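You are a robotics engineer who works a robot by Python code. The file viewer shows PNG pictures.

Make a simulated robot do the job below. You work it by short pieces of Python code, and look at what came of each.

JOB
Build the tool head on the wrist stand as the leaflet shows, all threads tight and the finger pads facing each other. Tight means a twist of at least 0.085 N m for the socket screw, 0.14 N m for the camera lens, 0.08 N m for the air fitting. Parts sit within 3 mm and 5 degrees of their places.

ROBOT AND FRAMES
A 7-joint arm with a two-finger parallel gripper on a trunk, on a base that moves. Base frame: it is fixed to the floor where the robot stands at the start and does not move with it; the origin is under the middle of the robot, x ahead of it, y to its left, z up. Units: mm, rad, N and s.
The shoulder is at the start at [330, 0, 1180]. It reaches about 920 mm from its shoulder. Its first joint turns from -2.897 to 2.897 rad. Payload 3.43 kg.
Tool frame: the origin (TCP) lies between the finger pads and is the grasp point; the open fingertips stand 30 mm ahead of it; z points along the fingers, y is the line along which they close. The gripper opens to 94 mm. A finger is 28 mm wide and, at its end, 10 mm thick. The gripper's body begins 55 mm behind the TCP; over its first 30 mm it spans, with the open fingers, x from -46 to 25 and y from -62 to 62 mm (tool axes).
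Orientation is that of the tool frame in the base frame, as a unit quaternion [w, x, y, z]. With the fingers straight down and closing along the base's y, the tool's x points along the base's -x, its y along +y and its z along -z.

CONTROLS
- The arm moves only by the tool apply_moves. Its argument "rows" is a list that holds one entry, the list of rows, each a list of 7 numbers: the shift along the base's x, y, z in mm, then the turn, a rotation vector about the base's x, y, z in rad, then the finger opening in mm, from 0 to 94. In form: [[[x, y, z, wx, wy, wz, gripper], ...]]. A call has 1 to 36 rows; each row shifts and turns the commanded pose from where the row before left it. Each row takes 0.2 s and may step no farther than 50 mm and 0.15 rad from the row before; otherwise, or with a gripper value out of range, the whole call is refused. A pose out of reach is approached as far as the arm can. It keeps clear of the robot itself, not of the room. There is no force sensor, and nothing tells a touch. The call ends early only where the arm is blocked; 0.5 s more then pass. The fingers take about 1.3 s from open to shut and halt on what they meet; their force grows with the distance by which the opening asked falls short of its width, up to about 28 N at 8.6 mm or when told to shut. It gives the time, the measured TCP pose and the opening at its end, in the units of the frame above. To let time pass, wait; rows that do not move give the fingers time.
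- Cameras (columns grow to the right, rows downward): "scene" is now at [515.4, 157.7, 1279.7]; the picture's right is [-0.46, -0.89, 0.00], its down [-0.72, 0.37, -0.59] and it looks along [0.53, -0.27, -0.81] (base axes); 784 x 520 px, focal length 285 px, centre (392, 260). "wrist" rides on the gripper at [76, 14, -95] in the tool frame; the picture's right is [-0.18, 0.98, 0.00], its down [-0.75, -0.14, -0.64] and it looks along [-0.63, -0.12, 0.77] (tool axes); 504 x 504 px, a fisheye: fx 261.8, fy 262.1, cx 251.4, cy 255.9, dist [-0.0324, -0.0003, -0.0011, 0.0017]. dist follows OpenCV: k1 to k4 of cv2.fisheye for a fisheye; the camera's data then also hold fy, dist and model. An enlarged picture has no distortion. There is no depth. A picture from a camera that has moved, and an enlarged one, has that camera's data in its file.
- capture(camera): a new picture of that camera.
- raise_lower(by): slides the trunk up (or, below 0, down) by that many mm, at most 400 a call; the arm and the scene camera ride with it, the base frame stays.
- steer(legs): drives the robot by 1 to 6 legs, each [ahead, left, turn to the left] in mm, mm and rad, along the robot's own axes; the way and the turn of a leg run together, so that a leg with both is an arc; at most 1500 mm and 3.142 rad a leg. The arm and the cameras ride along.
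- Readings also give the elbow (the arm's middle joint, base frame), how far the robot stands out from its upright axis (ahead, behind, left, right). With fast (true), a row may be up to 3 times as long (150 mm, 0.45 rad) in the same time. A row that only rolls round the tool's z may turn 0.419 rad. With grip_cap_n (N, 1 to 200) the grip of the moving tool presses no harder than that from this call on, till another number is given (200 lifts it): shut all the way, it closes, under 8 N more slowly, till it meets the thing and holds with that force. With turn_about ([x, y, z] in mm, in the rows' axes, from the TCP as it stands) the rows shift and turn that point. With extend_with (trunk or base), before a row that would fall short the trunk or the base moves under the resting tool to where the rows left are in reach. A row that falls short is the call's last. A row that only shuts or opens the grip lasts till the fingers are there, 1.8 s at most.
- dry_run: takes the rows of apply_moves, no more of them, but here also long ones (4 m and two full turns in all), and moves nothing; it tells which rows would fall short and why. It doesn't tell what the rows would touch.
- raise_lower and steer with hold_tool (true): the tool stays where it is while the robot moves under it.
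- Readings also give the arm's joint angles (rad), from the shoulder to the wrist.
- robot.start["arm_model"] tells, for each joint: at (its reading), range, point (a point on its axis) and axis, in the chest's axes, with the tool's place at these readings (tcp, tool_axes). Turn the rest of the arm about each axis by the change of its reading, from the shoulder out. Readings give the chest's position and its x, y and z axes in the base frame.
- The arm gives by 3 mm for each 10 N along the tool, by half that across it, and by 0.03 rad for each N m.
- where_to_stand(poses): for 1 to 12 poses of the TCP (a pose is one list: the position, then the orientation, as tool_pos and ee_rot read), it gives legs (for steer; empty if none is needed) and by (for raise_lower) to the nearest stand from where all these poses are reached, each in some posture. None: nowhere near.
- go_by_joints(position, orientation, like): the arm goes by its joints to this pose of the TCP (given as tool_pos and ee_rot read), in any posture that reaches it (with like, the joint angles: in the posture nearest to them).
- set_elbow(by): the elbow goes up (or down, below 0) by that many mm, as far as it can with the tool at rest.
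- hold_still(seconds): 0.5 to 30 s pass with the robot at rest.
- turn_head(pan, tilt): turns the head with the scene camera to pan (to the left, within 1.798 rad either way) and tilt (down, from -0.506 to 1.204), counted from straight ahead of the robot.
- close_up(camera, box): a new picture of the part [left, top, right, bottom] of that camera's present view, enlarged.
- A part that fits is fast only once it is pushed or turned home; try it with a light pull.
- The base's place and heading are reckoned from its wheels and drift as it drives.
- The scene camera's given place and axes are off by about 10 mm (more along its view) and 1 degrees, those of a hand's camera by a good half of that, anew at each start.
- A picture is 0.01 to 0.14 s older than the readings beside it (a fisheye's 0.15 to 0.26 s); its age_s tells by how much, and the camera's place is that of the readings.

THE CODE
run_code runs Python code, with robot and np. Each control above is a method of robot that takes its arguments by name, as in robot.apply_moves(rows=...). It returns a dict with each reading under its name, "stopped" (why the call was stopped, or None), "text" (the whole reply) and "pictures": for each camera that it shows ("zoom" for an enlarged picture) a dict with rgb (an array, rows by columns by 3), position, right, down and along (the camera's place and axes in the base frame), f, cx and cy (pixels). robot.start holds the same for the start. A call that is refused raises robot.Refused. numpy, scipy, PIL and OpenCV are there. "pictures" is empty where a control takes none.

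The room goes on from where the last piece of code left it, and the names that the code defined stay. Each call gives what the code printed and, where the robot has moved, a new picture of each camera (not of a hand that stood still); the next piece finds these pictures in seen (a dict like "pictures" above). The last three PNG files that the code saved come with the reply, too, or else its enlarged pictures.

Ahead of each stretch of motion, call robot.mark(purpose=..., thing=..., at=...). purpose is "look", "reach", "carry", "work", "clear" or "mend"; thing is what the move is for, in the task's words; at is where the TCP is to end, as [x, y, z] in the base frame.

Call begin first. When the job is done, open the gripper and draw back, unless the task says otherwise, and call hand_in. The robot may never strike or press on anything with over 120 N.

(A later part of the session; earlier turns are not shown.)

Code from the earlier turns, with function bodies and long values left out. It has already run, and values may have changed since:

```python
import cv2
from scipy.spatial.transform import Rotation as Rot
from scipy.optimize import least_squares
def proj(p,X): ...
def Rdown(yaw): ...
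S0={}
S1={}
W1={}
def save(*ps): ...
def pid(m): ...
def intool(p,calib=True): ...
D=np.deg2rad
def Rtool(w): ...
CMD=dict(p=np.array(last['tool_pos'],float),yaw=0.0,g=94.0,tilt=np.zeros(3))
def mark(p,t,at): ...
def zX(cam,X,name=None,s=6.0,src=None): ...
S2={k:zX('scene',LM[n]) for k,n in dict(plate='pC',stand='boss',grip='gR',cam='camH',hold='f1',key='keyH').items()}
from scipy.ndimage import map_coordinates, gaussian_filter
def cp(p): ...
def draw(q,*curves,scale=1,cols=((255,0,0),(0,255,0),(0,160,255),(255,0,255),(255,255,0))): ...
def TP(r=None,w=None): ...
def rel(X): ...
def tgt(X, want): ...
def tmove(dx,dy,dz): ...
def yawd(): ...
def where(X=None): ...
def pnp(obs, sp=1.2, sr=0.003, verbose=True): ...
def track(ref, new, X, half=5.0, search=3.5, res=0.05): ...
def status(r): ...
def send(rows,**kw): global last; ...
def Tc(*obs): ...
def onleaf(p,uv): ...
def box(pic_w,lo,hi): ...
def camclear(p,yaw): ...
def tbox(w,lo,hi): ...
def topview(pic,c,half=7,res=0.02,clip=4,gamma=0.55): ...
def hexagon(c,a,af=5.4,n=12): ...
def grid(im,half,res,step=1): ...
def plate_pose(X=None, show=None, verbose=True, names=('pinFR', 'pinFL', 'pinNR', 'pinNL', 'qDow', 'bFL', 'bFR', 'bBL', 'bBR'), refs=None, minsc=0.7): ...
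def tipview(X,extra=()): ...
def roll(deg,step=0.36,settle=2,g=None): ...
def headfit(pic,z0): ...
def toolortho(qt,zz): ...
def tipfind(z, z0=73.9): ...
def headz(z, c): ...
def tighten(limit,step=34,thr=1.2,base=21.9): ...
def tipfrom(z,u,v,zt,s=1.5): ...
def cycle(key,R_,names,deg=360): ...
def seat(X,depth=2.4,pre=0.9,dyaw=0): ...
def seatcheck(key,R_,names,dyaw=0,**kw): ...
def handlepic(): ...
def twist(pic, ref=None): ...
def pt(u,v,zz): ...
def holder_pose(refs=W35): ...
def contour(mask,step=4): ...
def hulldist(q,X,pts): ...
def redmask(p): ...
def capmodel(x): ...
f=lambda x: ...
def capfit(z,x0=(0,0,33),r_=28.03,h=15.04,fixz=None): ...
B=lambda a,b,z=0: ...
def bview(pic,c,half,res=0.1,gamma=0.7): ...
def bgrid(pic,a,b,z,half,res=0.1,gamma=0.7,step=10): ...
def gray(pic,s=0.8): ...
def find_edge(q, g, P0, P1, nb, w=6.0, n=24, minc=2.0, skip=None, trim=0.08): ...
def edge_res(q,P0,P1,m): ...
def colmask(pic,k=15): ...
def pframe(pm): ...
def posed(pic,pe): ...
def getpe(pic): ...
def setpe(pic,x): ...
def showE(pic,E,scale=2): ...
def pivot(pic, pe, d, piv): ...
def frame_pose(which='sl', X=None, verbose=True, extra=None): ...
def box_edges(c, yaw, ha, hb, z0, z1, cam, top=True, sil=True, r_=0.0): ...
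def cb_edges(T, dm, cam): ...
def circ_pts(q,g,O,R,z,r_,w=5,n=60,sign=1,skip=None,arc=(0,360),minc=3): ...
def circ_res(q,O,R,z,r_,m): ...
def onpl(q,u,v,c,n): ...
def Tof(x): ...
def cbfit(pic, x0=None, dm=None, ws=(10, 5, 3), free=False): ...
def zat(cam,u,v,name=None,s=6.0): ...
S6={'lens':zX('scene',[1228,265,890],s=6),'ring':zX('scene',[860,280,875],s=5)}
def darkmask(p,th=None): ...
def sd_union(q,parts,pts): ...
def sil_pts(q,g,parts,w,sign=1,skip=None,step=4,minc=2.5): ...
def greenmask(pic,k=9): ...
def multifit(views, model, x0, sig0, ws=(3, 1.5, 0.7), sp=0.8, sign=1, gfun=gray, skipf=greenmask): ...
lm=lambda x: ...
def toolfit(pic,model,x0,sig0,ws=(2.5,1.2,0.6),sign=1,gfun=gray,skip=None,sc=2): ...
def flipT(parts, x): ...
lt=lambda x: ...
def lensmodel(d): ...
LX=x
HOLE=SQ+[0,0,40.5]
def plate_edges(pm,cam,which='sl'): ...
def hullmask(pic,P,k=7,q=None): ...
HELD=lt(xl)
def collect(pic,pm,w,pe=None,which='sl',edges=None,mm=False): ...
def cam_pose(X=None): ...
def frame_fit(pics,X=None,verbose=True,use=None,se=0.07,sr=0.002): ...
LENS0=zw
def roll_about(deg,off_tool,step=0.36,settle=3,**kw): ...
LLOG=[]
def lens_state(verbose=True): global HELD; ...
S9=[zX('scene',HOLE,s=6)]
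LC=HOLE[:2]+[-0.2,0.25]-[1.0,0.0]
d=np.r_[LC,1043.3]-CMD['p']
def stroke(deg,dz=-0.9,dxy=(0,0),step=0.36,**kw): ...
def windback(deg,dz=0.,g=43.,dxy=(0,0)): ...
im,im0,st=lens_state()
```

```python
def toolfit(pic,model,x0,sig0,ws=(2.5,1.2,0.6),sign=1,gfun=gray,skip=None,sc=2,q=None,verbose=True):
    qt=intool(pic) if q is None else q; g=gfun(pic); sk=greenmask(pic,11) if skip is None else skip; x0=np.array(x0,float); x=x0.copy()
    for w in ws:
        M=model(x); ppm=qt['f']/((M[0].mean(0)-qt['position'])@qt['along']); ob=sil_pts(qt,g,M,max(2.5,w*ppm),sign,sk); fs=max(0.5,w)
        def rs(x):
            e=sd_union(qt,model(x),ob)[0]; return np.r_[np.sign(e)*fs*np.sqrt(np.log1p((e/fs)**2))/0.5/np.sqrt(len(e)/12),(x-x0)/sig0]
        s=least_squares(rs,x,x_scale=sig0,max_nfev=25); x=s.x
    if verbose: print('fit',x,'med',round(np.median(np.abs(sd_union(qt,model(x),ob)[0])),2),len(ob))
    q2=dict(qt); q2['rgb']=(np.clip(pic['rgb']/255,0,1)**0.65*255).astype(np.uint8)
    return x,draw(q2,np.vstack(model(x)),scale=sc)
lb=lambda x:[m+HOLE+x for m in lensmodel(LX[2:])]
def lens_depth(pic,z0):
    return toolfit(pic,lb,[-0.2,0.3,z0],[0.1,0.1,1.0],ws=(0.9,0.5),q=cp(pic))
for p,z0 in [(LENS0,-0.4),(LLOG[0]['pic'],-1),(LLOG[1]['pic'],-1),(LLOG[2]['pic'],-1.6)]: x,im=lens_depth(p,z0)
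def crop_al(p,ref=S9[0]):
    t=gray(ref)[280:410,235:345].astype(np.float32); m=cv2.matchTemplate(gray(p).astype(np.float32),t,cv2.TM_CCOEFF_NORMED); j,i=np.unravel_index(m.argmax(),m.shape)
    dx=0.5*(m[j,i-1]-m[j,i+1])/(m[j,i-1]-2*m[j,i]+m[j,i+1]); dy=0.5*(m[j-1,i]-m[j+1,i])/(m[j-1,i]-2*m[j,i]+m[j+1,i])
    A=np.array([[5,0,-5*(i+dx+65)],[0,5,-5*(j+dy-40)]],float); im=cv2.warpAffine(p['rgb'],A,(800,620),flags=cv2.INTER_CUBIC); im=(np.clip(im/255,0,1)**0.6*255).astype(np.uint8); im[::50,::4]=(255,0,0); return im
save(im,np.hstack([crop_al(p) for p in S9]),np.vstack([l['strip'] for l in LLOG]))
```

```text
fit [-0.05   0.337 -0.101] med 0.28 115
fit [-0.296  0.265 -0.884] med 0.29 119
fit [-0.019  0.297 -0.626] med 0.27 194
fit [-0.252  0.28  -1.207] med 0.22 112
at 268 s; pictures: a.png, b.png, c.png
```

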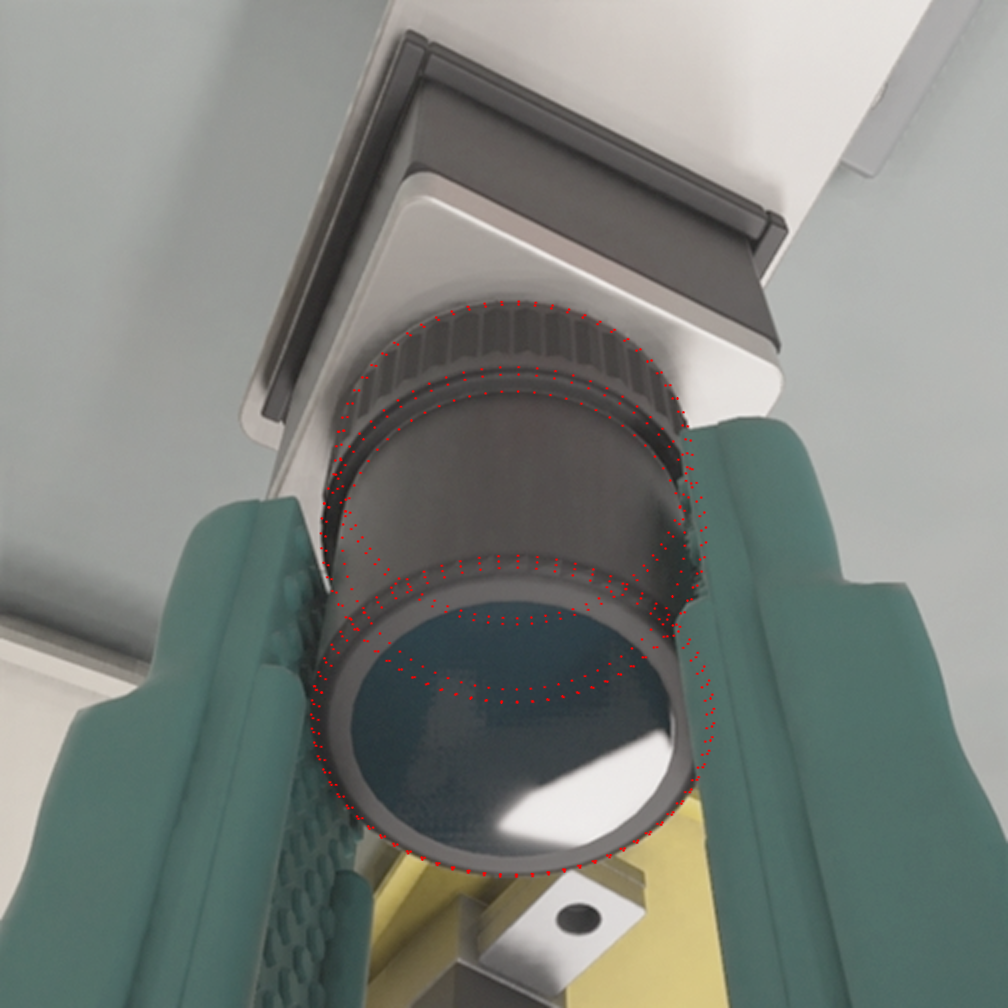

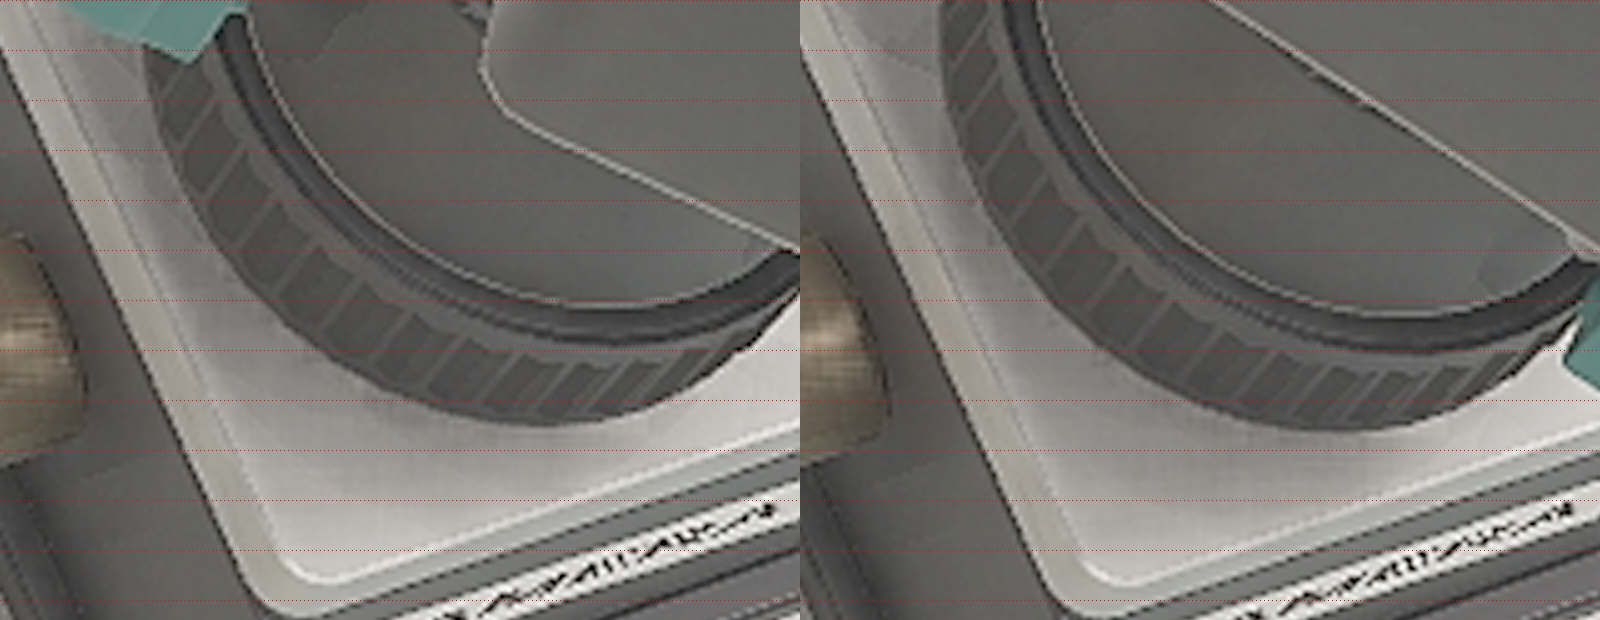

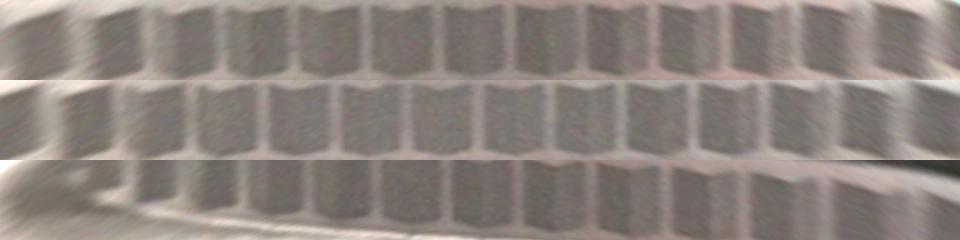

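```python
def knurl(pic,xl):
    qt=intool(pic); a=D(np.arange(-36,54,0.125)); zz=xl[2]-np.linspace(14,6,50)
    X=np.stack([xl[0]+19.1*np.cos(a)[None]+0*zz[:,None],xl[1]+19.1*np.sin(a)[None]+0*zz[:,None],zz[:,None]+0*a[None]],-1)
    uv=proj(qt,X.reshape(-1,3)).reshape(50,-1,2).astype(np.float32); st=cv2.remap(pic['rgb'],uv[...,0],uv[...,1],cv2.INTER_CUBIC).astype(float)
    pr=st.mean((0,2)); pr=pr-gaussian_filter(pr,36); ph=np.rad2deg(np.angle((pr*np.exp(1j*40*a)).sum()))/40
    return ph,np.clip(st/np.percentile(st,90)*170,0,255).astype(np.uint8)
ZL=-1.3
def lens_state(dz=0.):
    global HELD,ZL
    ZL+=dz; zw=zat('wrist',249,212,s=3.2); setpe(seen['wrist'],np.zeros(6)); HELD=lt(np.r_[0,0,rel(HOLE)[2]-ZL,0,0])
    import io,contextlib
    with contextlib.redirect_stdout(io.StringIO()): im0=cam_pose(HOLE)
    x,im=toolfit(zw,lb,[-0.15,0.3,ZL],[0.15,0.15,1.0],ws=(0.9,0.5),q=cp(zw),verbose=False); ZL=x[2]
    p,R=TP(); xl=rel(HOLE+x); ph,st=knurl(zw,xl); rot=Rot.from_matrix(R@Rdown(CMD['yaw']).T).as_rotvec()*1000
    print('yaw %.0f'%yawd(),'depth',x,'in tool',xl,'true-cmd',p-CMD['p'],'rot',rot,'knurl phase %.2f'%ph)
    LLOG.append(dict(yaw=yawd(),foot=x,xl=xl,strip=st,rot=rot,pic=zw,ph=ph)); return im
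lens_state()
windback(330,dz=0.3); lens_state()
stroke(-330,grip_cap_n=12); im=lens_state(-0.7); S9.append(zX('scene',HOLE,s=6))
save(im,np.hstack([crop_al(p) for p in S9[-2:]]))
```

```text
yaw -244 depth [-0.252  0.268 -1.191] in tool [-0.51  -0.084 56.257] true-cmd [ 1.409 -0.917  0.363] rot [ 6.03  -1.537 -1.906] knurl phase 0.52
t 272.7 cmd [ 899.74  -54.14 1042.7 ] yaw 86.00 | tool-cmd [-0.6  1.2 -0.1] viacam [-0.4  2.1  1.5] rot [-1.6 -4.2  3.3] [-2.  -3.1  2.2] open 43.3 q [-1.159, 1.082, 1.784, 2.396, -1.082, -1.787, -2.738] stopped None
yaw 86 depth [ 0.142  0.373 -1.473] in tool [ 0.189 -0.859 56.811] true-cmd [0.756 0.351 0.335] rot [-1.425 -2.495  1.105] knurl phase -1.94
t 278.1 cmd [ 899.74  -54.14 1041.8 ] yaw -244.00 | tool-cmd [0.7 0.6 1.5] viacam [ 1.4 -0.2  2.2] rot [1.1 1.7 4.3] [-0.3  0.8  3.5] open 33.5 q [-0.983, 1.473, 1.957, 2.377, -1.222, -1.381, 2.805] stopped None
yaw -244 depth [ 0.013  0.405 -1.894] in tool [ 0.02  -0.097 56.499] true-cmd [1.515 0.004 0.504] rot [ 0.463 -0.046 -0.085] knurl phase -4.38
at 278 s; pictures: scene, wrist, a.png, b.png
```

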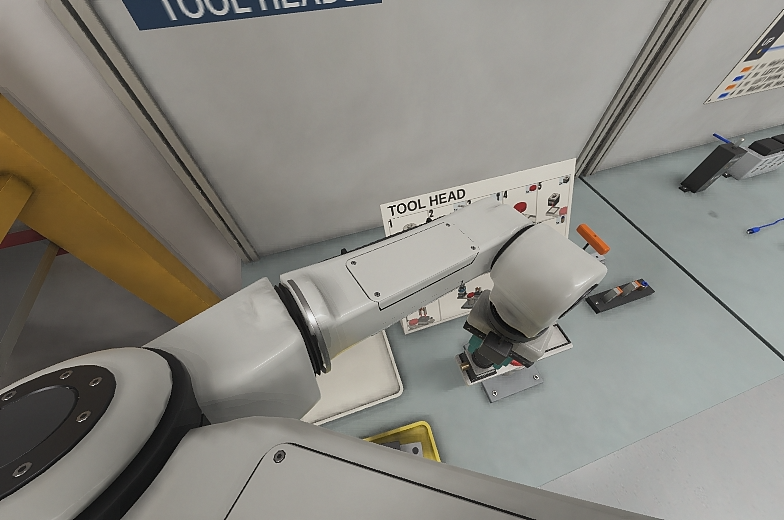

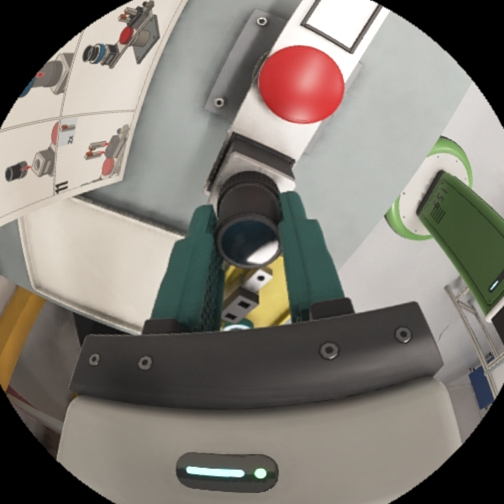

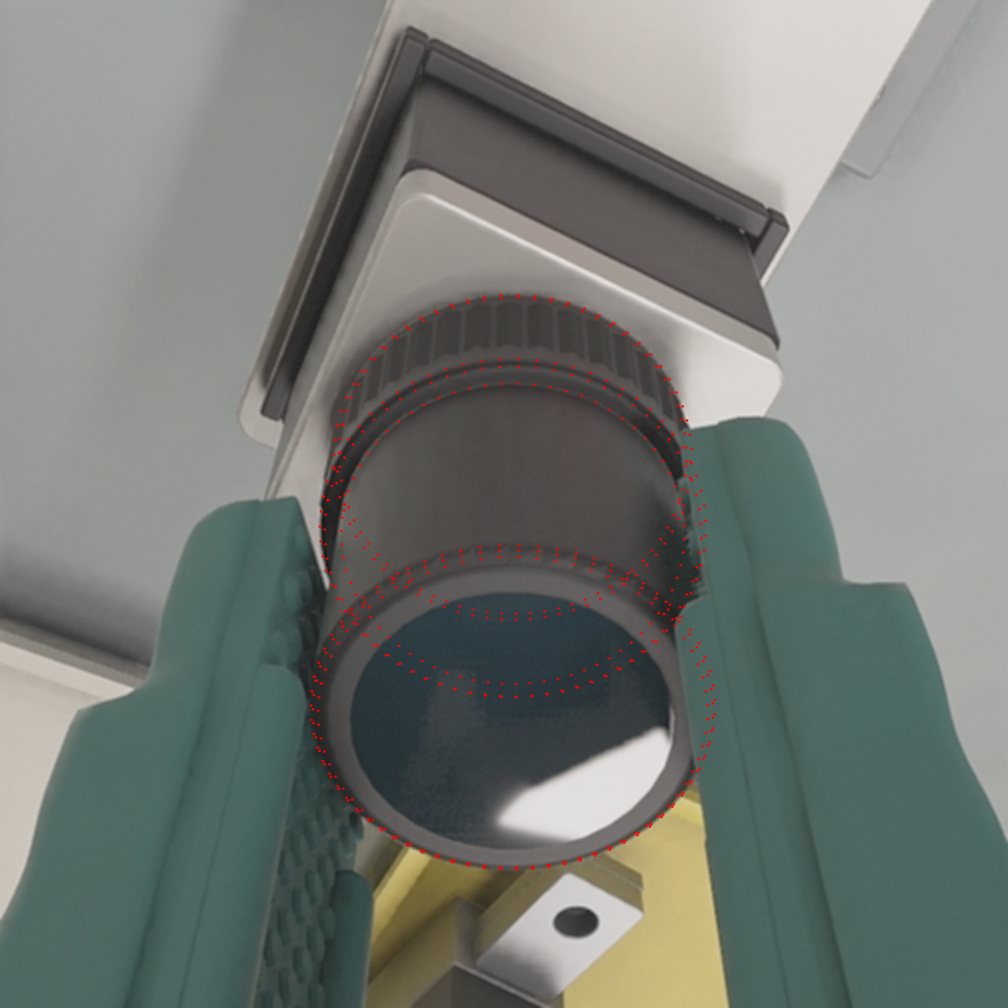

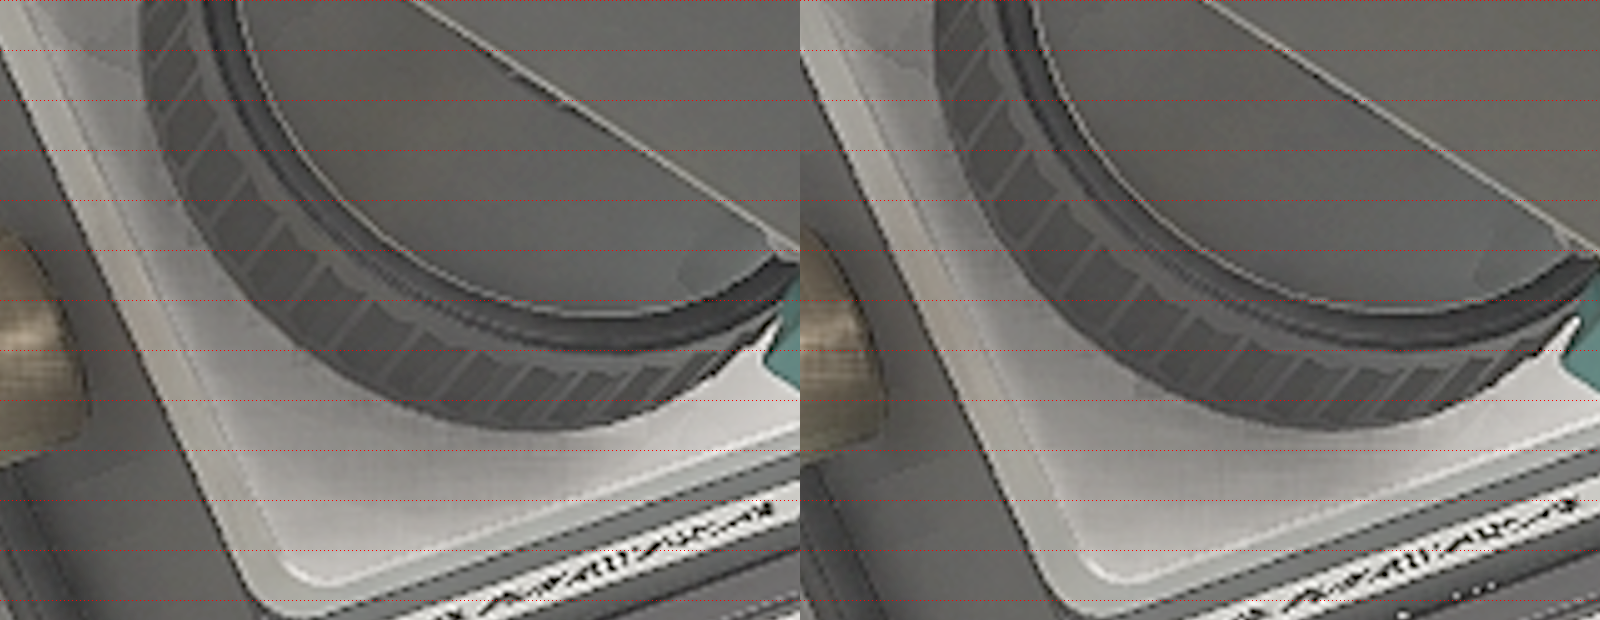

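```python
windback(330,dz=0.2); lens_state()
stroke(-330,grip_cap_n=12); im=lens_state(-0.6); S9.append(zX('scene',HOLE,s=6))
save(im,np.hstack([crop_al(p) for p in S9[-2:]]))
```

```text
t 282.9 cmd [ 899.74  -54.14 1042.  ] yaw 86.00 | tool-cmd [1.  0.5 1.3] viacam [0.4 1.5 1.1] rot [ 1.4 -1.5  4.8] [-0.  -3.6  4. ] open 43.1 q [-1.154, 1.091, 1.785, 2.393, -1.086, -1.78, -2.745] stopped None
yaw 86 depth [ 0.13   0.331 -2.19 ] in tool [ 0.047 -0.335 57.507] true-cmd [1.093 0.055 1.014] rot [-0.109 -5.332  4.281] knurl phase 1.75
t 288.3 cmd [ 899.74  -54.14 1041.1 ] yaw -244.00 | tool-cmd [-0.3 -0.4  1.8] viacam [0.1 0.3 1.5] rot [2.8 0.6 4.3] [ 4.3 -2.   1. ] open 33.0 q [-0.972, 1.477, 1.965, 2.379, -1.213, -1.375, 2.794] stopped None
yaw -244 depth [-0.46   0.291 -2.509] in tool [-0.426 -0.176 56.944] true-cmd [ 1.018 -0.777  1.032] rot [ 4.532 -2.635 -0.617] knurl phase 0.10
at 288 s; pictures: scene, wrist, a.png, b.png
```

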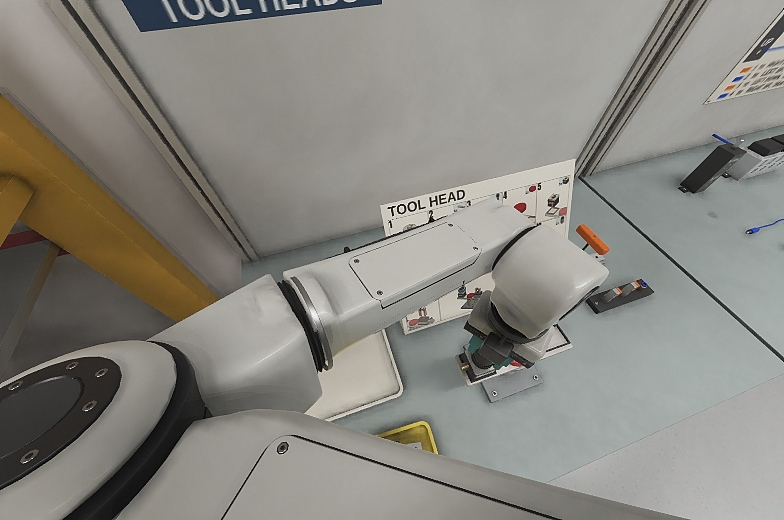

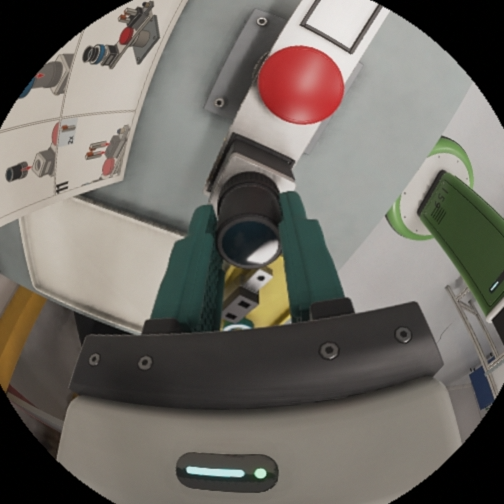

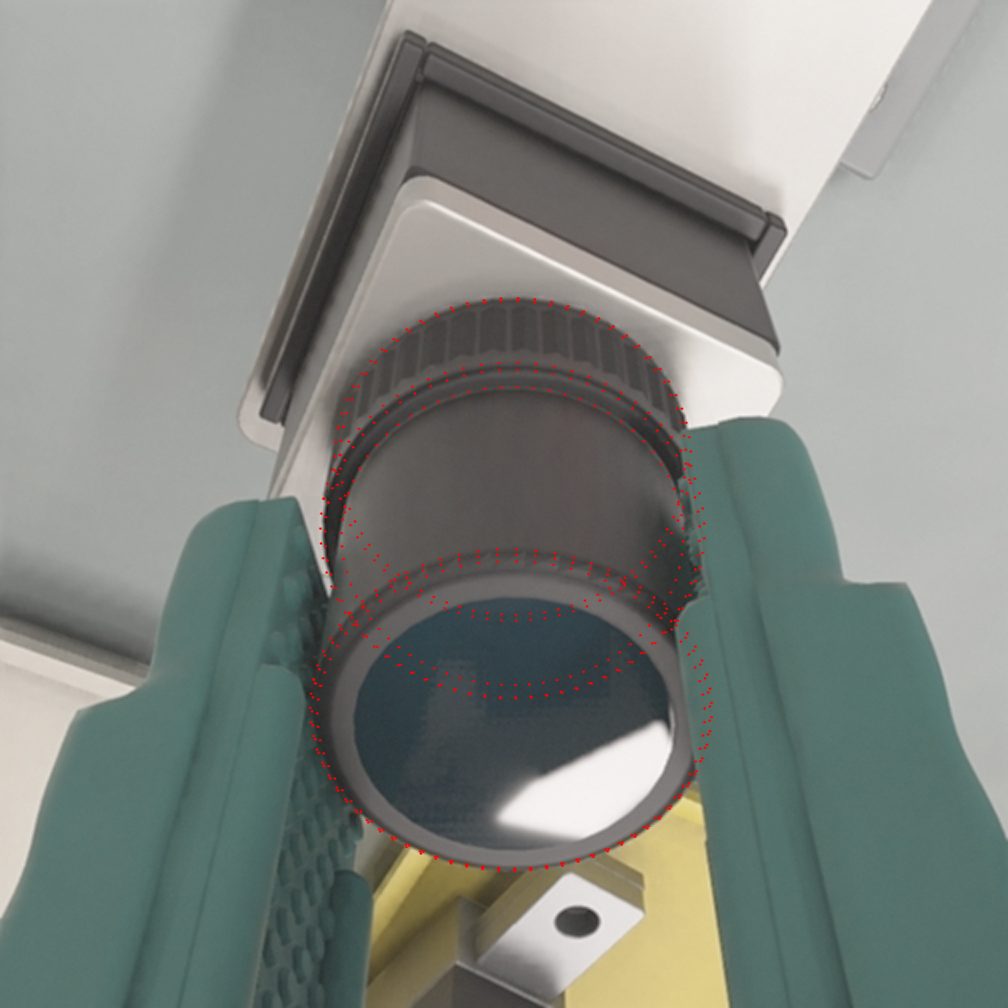

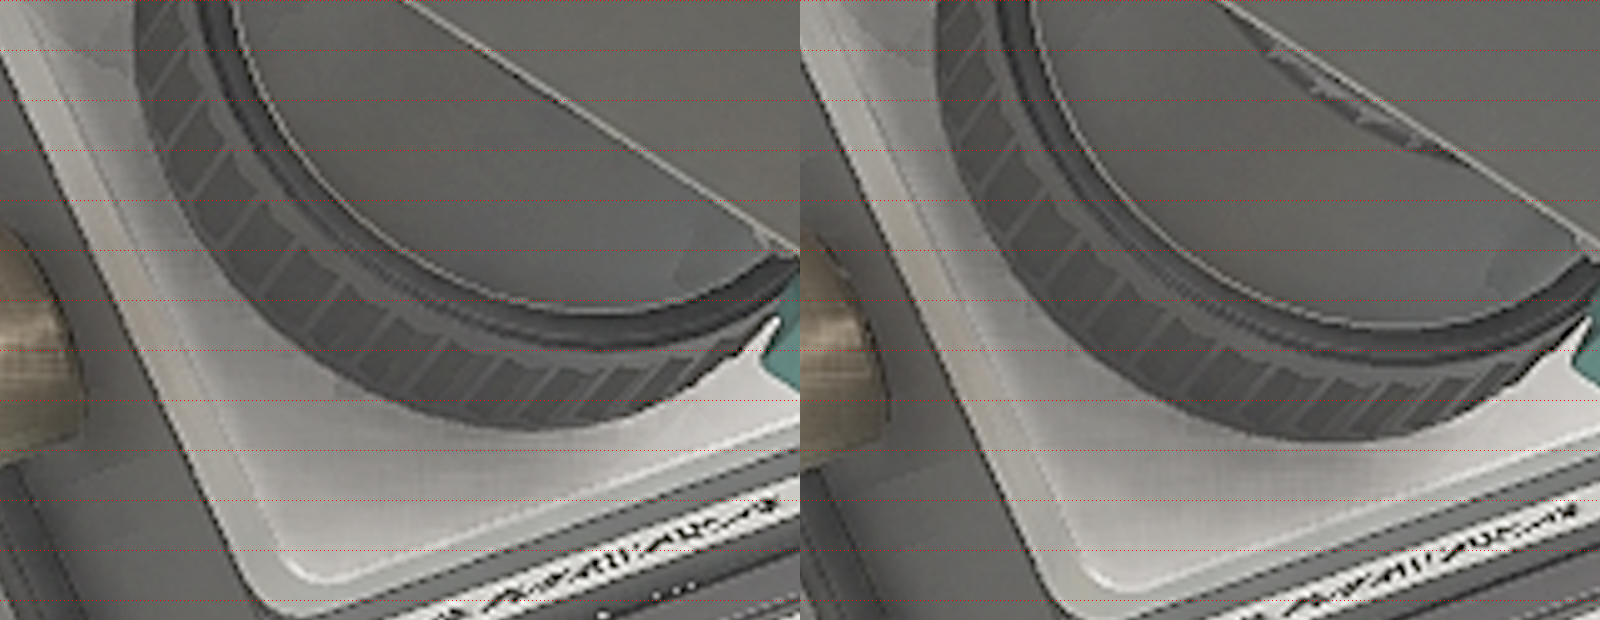

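```python
windback(330,dz=0.2); lens_state()
stroke(-112,dz=-0.6,grip_cap_n=12); im=lens_state(-0.2)
save(im)
```

```text
t 293.1 cmd [ 899.74  -54.14 1041.3 ] yaw 86.00 | tool-cmd [-0.   0.   1.4] viacam [0.7 0.8 1.2] rot [-2.7  2.9  1.9] [-0.8  3.1  0.8] open 43.2 q [-1.15, 1.093, 1.787, 2.384, -1.093, -1.775, -2.742] stopped None
yaw 86 depth [-0.058  0.335 -2.754] in tool [-0.347 -0.356 57.127] true-cmd [ 1.381 -0.354  0.774] rot [0.286 3.815 1.922] knurl phase -2.77
t 296.5 cmd [ 899.74  -54.14 1040.7 ] yaw -26.00 | tool-cmd [-0.5  1.5  1.9] viacam [ 1.6 -0.5  2.3] rot [-9.7  2.3 -0.3] [-8.7 -0.9 -1.2] open 33.4 q [-0.993, 1.463, 1.957, 2.379, -1.215, -1.381, -0.986] stopped None
yaw -26 depth [-0.02   0.096 -2.954] in tool [-0.936  0.04  57.232] true-cmd [0.723 0.533 1.274] rot [-7.17   0.015 -2.243] knurl phase -3.44
at 297 s; pictures: scene, wrist, a.png
```

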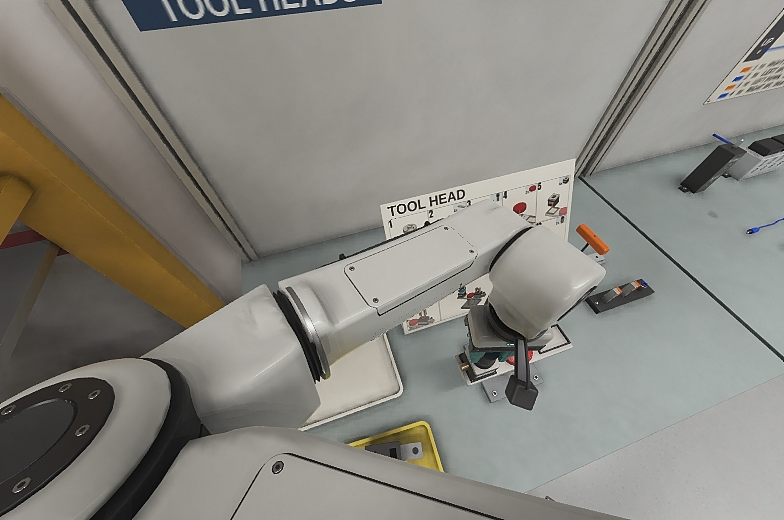

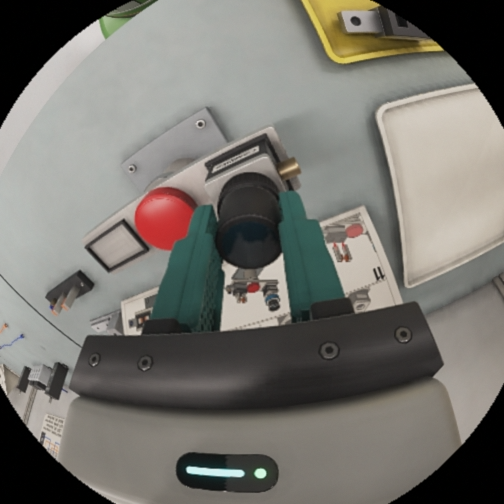

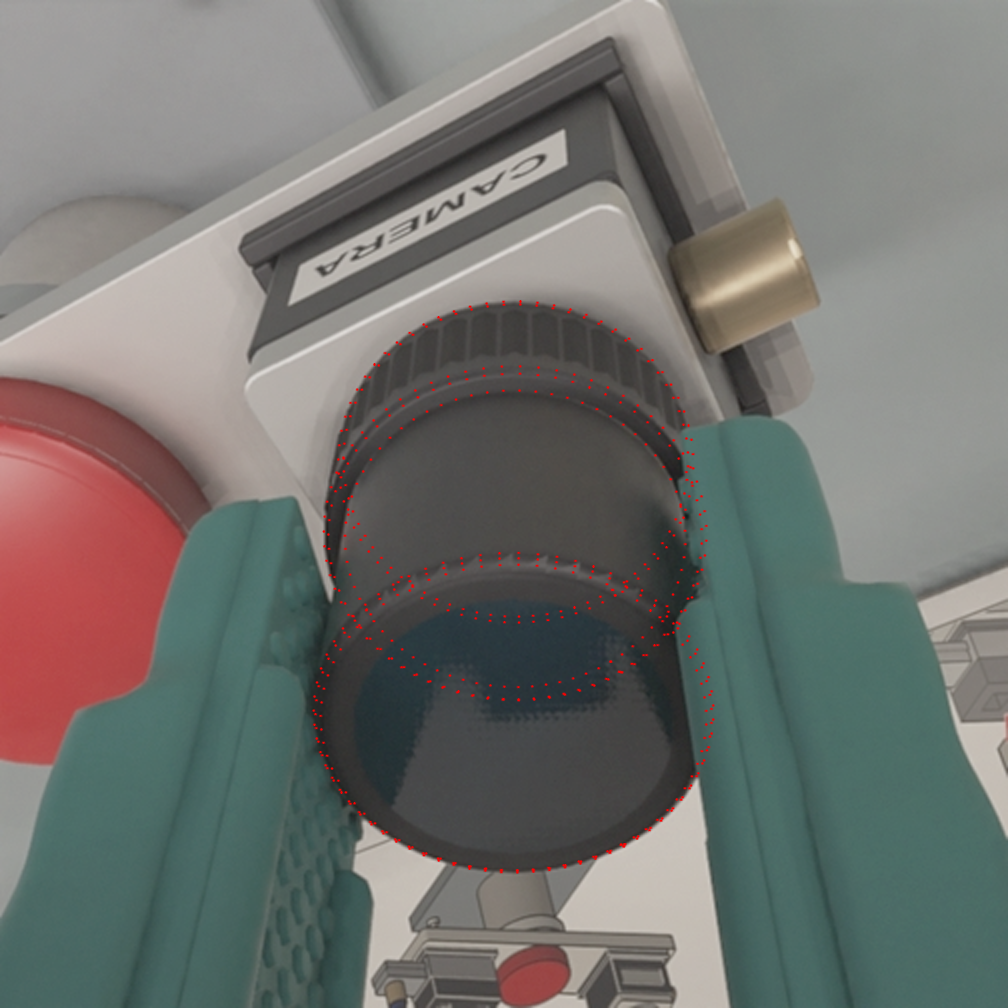

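```python
send(roll(-112,0.36,3,0.),grip_cap_n=12); im=lens_state(-0.2); save(im)
```

```text
t 299.0 cmd [ 899.74  -54.14 1040.7 ] yaw -138.00 | tool-cmd [ 0.7 -0.1  0.6] viacam [1.3 0.5 1.4] rot [1.9 0.7 9.8] [ 1.9  1.3 11.1] open 33.3 q [-0.97, 1.47, 1.979, 2.368, -1.201, -1.368, 0.941] stopped None
yaw -138 depth [-0.187 -0.048 -3.09 ] in tool [-0.616 -0.184 56.463] true-cmd [ 2.059 -0.199  0.372] rot [1.447 1.19  8.758] knurl phase 0.24
at 299 s; pictures: scene, wrist, a.png
```

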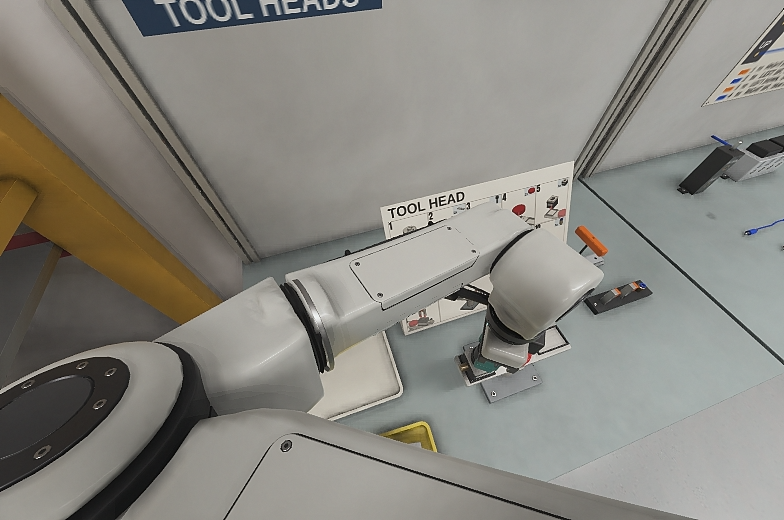

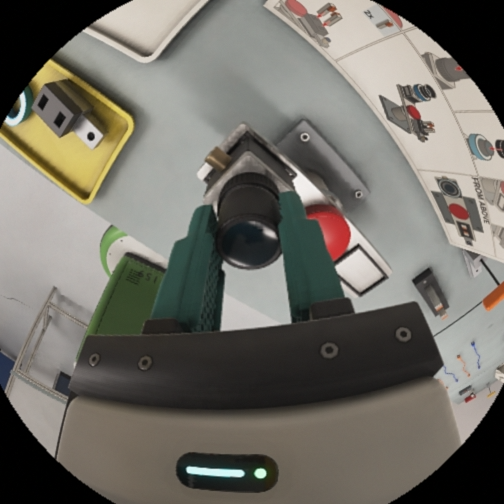

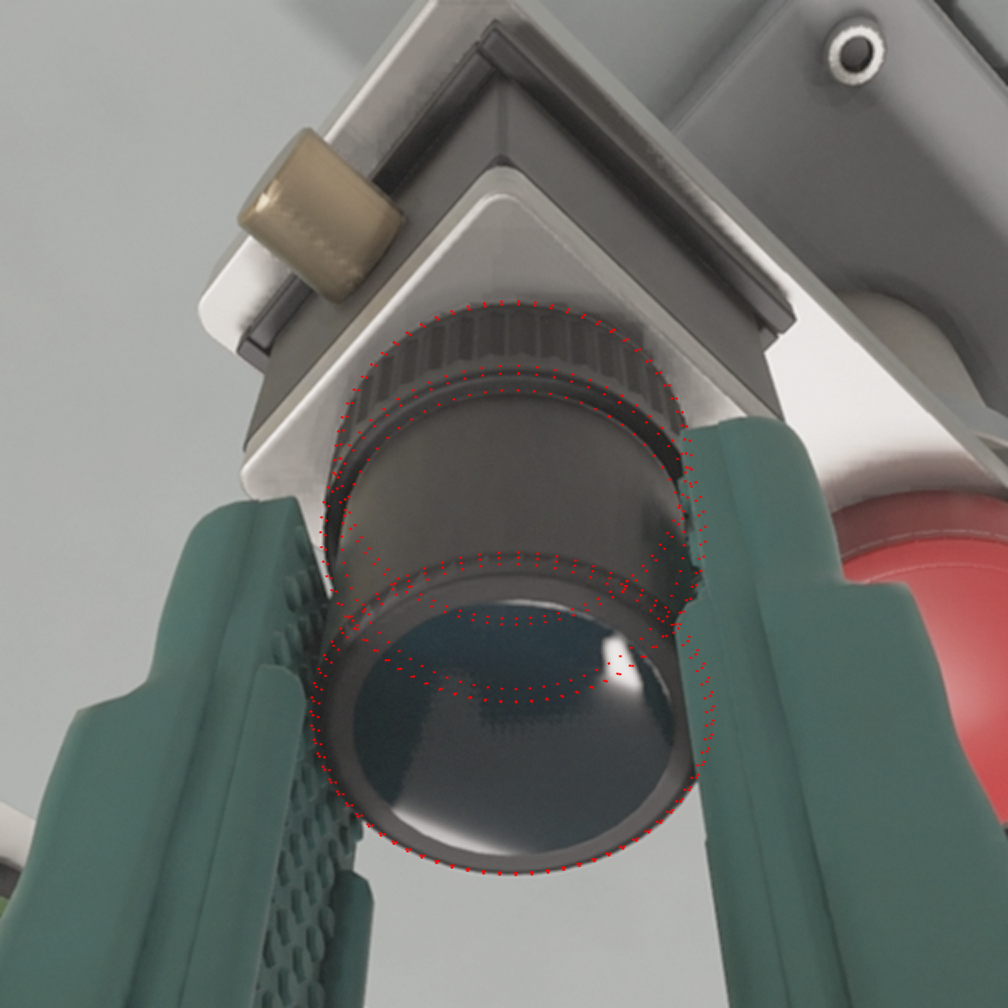

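```python
send(roll(-20.25,0.12,4,0.),grip_cap_n=12); im=lens_state(0); save(im,np.vstack([l['strip'] for l in LLOG[-4:]]))
```

```text
t 300.5 cmd [ 899.74  -54.14 1040.7 ] yaw -158.25 | tool-cmd [-0.6  0.6  1.3] viacam [0.4 0.4 1.7] rot [ 0.4 -2.   6.9] [ 0.2 -2.5  8.5] open 33.3 q [-0.969, 1.478, 1.986, 2.374, -1.197, -1.354, 1.288] stopped None
yaw -158 depth [-0.208  0.259 -1.649] in tool [ 0.501  0.217 55.197] true-cmd [ 0.66  -0.09   0.546] rot [ 0.193 -3.386  7.456] knurl phase -2.85
at 301 s; pictures: scene, wrist, a.png, b.png
```

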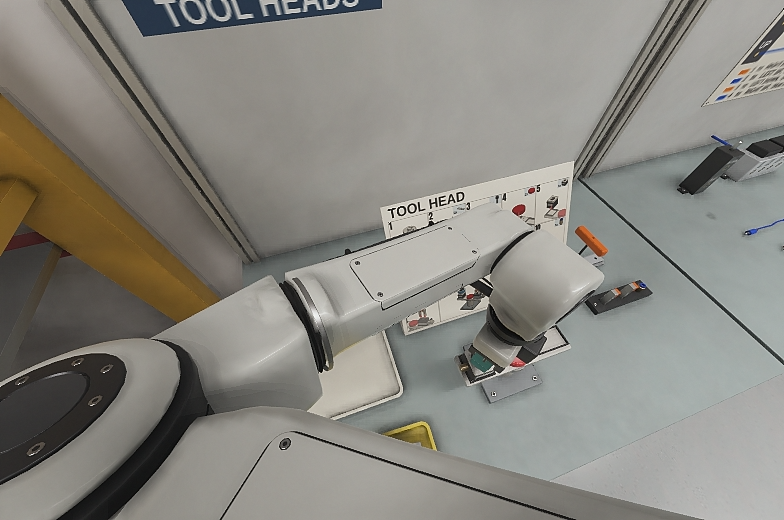

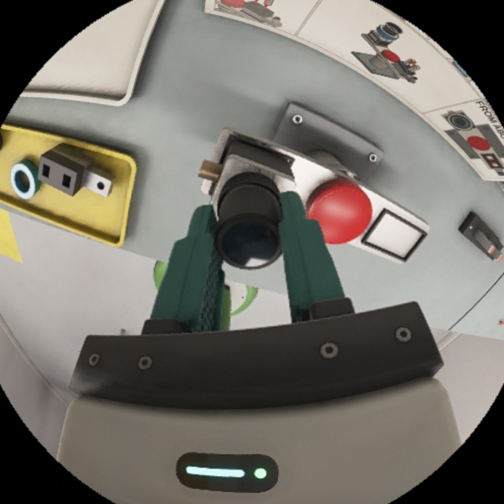

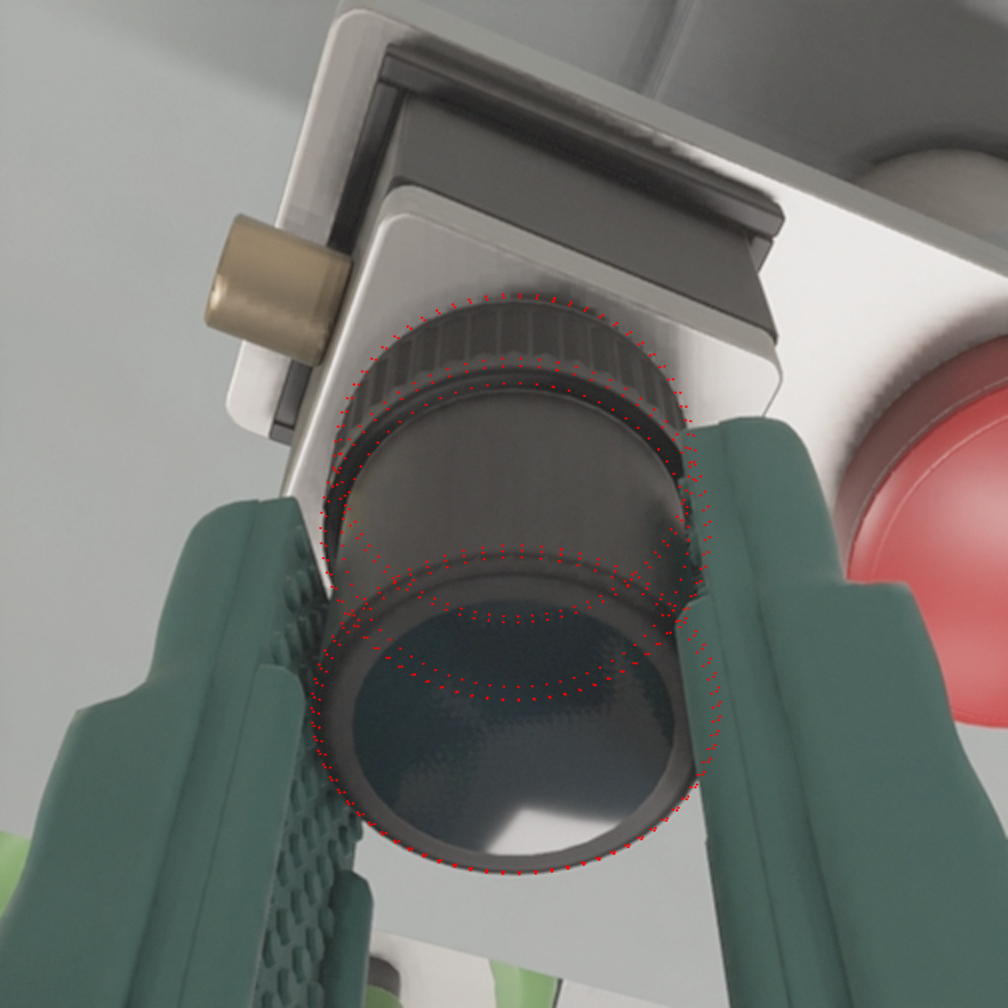

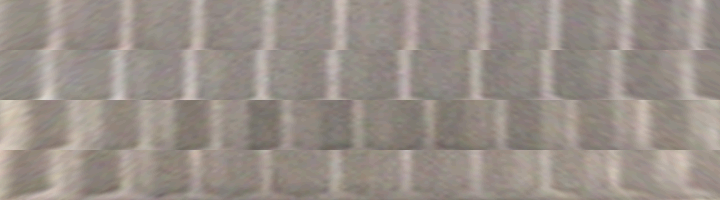

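```python
for l in LLOG[-3:]: print(l['yaw'],knurl(l['pic'],np.array([-0.6,-0.18,56.6]))[0])
wa=[zat('wrist',340,150,s=3),zat('wrist',80,180,s=3)]; ra=Rtool(seen['wrist'])
mark('clear','camera lens',CMD['p']+[0,0,30])
send([[0,0,0,0,0,0,45.]]*3,grip_cap_n=200)
ZL=-3.1; im=lens_state(0)
wb=[zat('wrist',340,150,s=3),zat('wrist',80,180,s=3)]
print(Rot.from_matrix(Rtool(seen['wrist'])@ra.T).as_rotvec()*1000)
save(im)
```

```text
-26.00000000000006 -2.380064713362957
-138.00000000000006 0.23301291985081898
-158.25000000000009 -2.5077281420552344
t 301.7 cmd [ 899.74  -54.14 1040.7 ] yaw -158.25 | tool-cmd [-0.2  0.6  1. ] viacam [1.2 0.5 0.4] rot [5.1 5.1 8.9] [ 4.5  6.9 10.4] open 45.4 q [-0.965, 1.48, 1.986, 2.365, -1.208, -1.358, 1.293] stopped None
yaw -158 depth [-0.268  0.187 -2.339] in tool [ 0.331  0.567 55.431] true-cmd [1.158 0.    0.096] rot [ 4.274  6.259 11.048] knurl phase -3.08
[4.205 9.411 1.953]
at 302 s; pictures: scene, wrist, a.png
```

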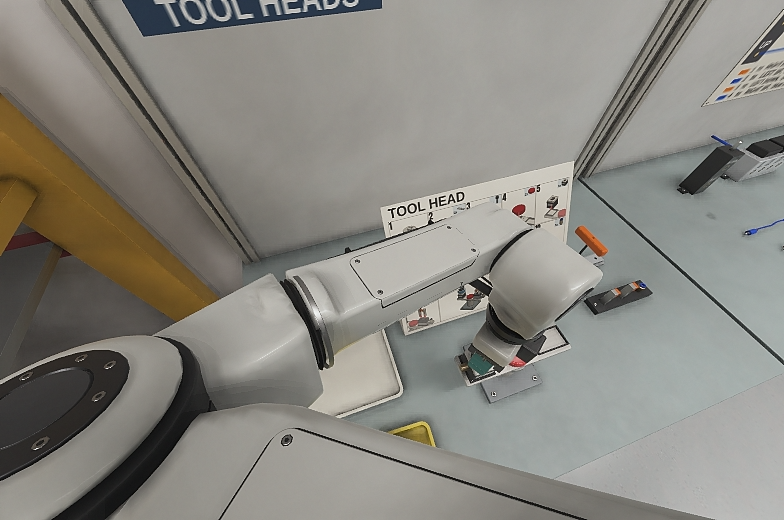

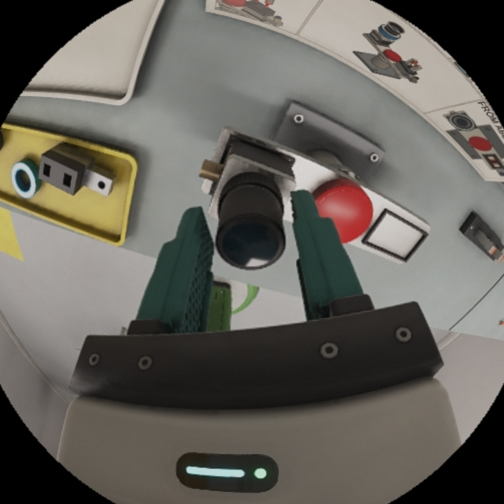

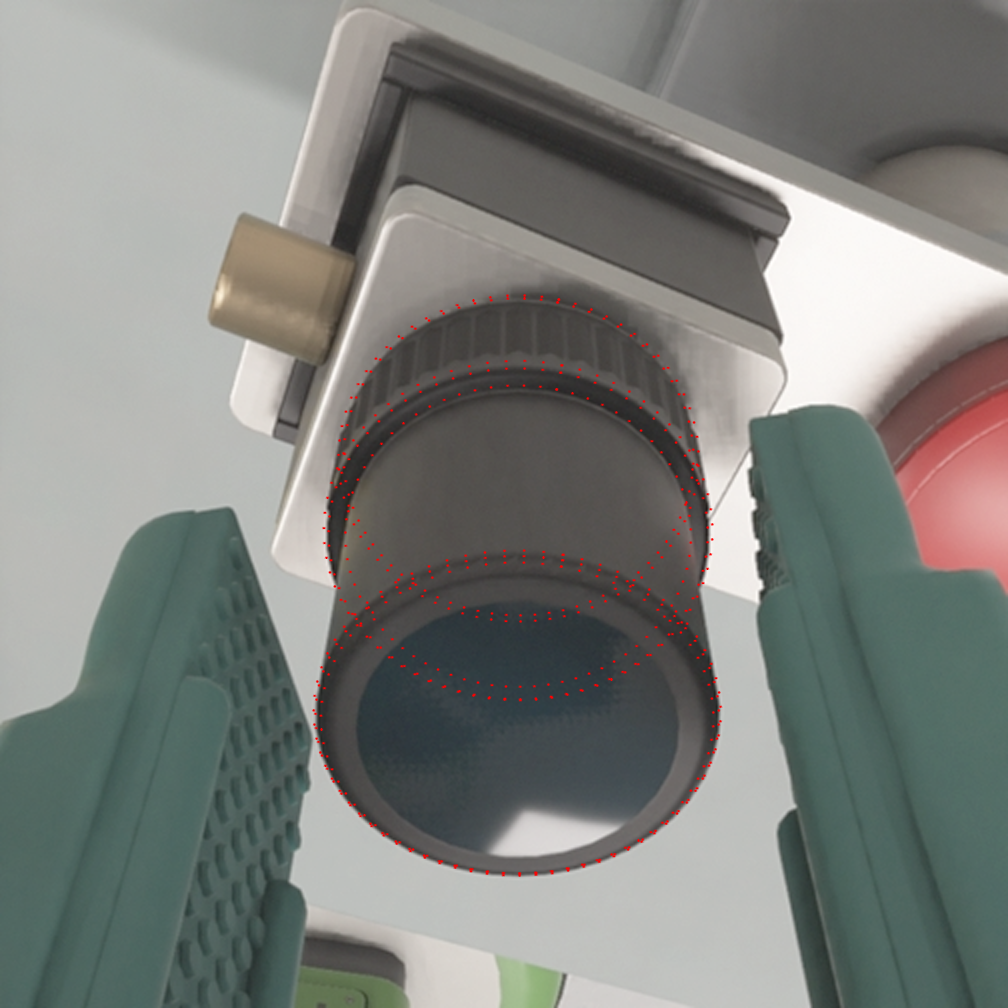

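```python
mark('work','camera lens',CMD['p'])
send([[0,0,0,0,0,0,0.]]*3,grip_cap_n=22)
def kn():
    zw=zat('wrist',249,212,s=3.2); ph,st=knurl(zw,np.array([-0.6,-0.18,56.6])); KS.append(st); print('yaw %.2f phase %.2f'%(yawd(),ph)); return zw
KS=[]; kn()
send(roll(-22.5,0.13,4,0.)); kn()
save(np.vstack(KS))
```

```text
t 303.1 cmd [ 899.74  -54.14 1040.7 ] yaw -158.25 | tool-cmd [-1.2 -0.1  0.2] viacam [ 0.9  0.6 -0. ] rot [3.2 4.7 8.9] [ 2.7  7.  10.4] open 33.2 q [-0.967, 1.478, 1.988, 2.367, -1.206, -1.356, 1.295] stopped None
yaw -158.25 phase -2.41
t 305.0 cmd [ 899.74  -54.14 1040.7 ] yaw -180.75 | tool-cmd [-0.8  0.3  0.6] viacam [ 2.3 -0.7  0.8] rot [-2.   2.  17.1] [-2.9  3.4 15.9] open 33.2 q [-0.969, 1.487, 1.993, 2.367, -1.206, -1.339, 1.681] stopped None
yaw -180.75 phase 2.37
at 305 s; pictures: scene, wrist, a.png
```

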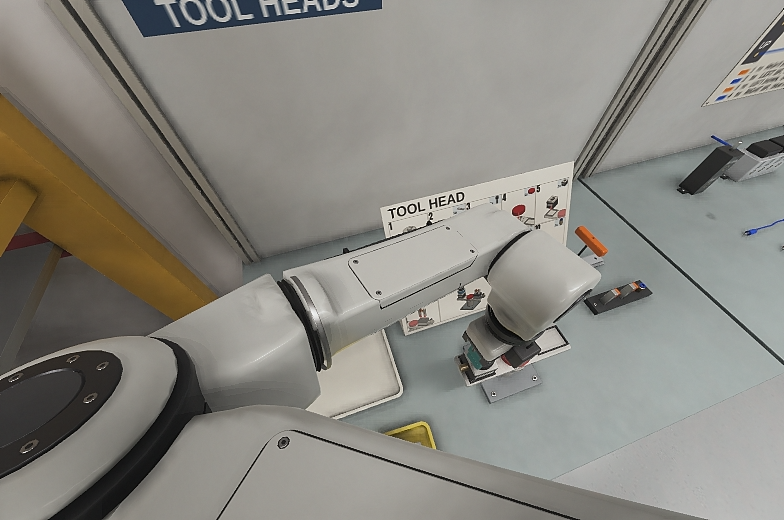

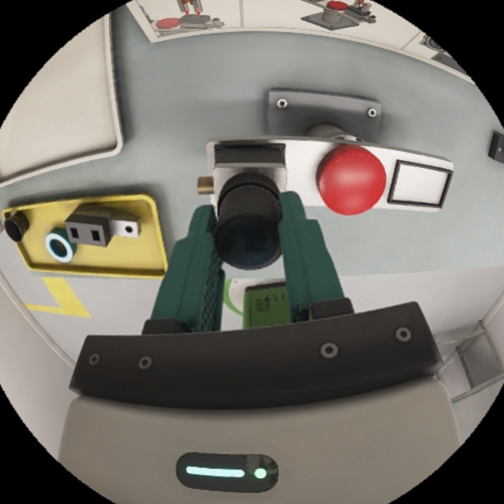

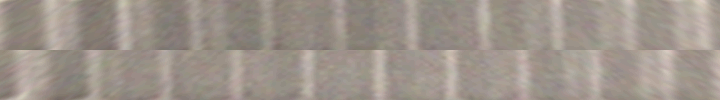

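```python
im=lens_state(0)
W39={'ring':zat('wrist',60,244,s=6),'hood':zat('wrist',30,226,s=6),'grip':zat('wrist',102,228,s=5)}
def tile(ps,n=3,size=600,gamma=0.8):
    ims=[]
    for p in ps:
        im=p['rgb'] if isinstance(p,dict) else p; h,w=im.shape[:2]; k=size/max(h,w); im=cv2.resize(im,None,fx=k,fy=k,interpolation=cv2.INTER_CUBIC); o=np.zeros((size,size,3),np.uint8); o[:im.shape[0],:im.shape[1]]=im[:size,:size]; ims.append((np.clip(o/255,0,1)**gamma*255).astype(np.uint8))
    while len(ims)%n: ims.append(ims[0]*0)
    return np.vstack([np.hstack(ims[i:i+n]) for i in range(0,len(ims),n)])
save(tile([W39['ring'],W39['hood'],W39['grip'],W1['ring'],W1['hood'],W1['grip']]),tile([S0['hoodring'],S1['hoodring'],S2['ring'],S6['ring']],2,784))
```

```text
yaw -181 depth [-0.22   0.302 -1.813] in tool [ 0.689  0.152 54.936] true-cmd [0.877 0.297 0.125] rot [-3.541  3.43  17.103] knurl phase 2.01
at 305 s; pictures: a.png, b.png
```

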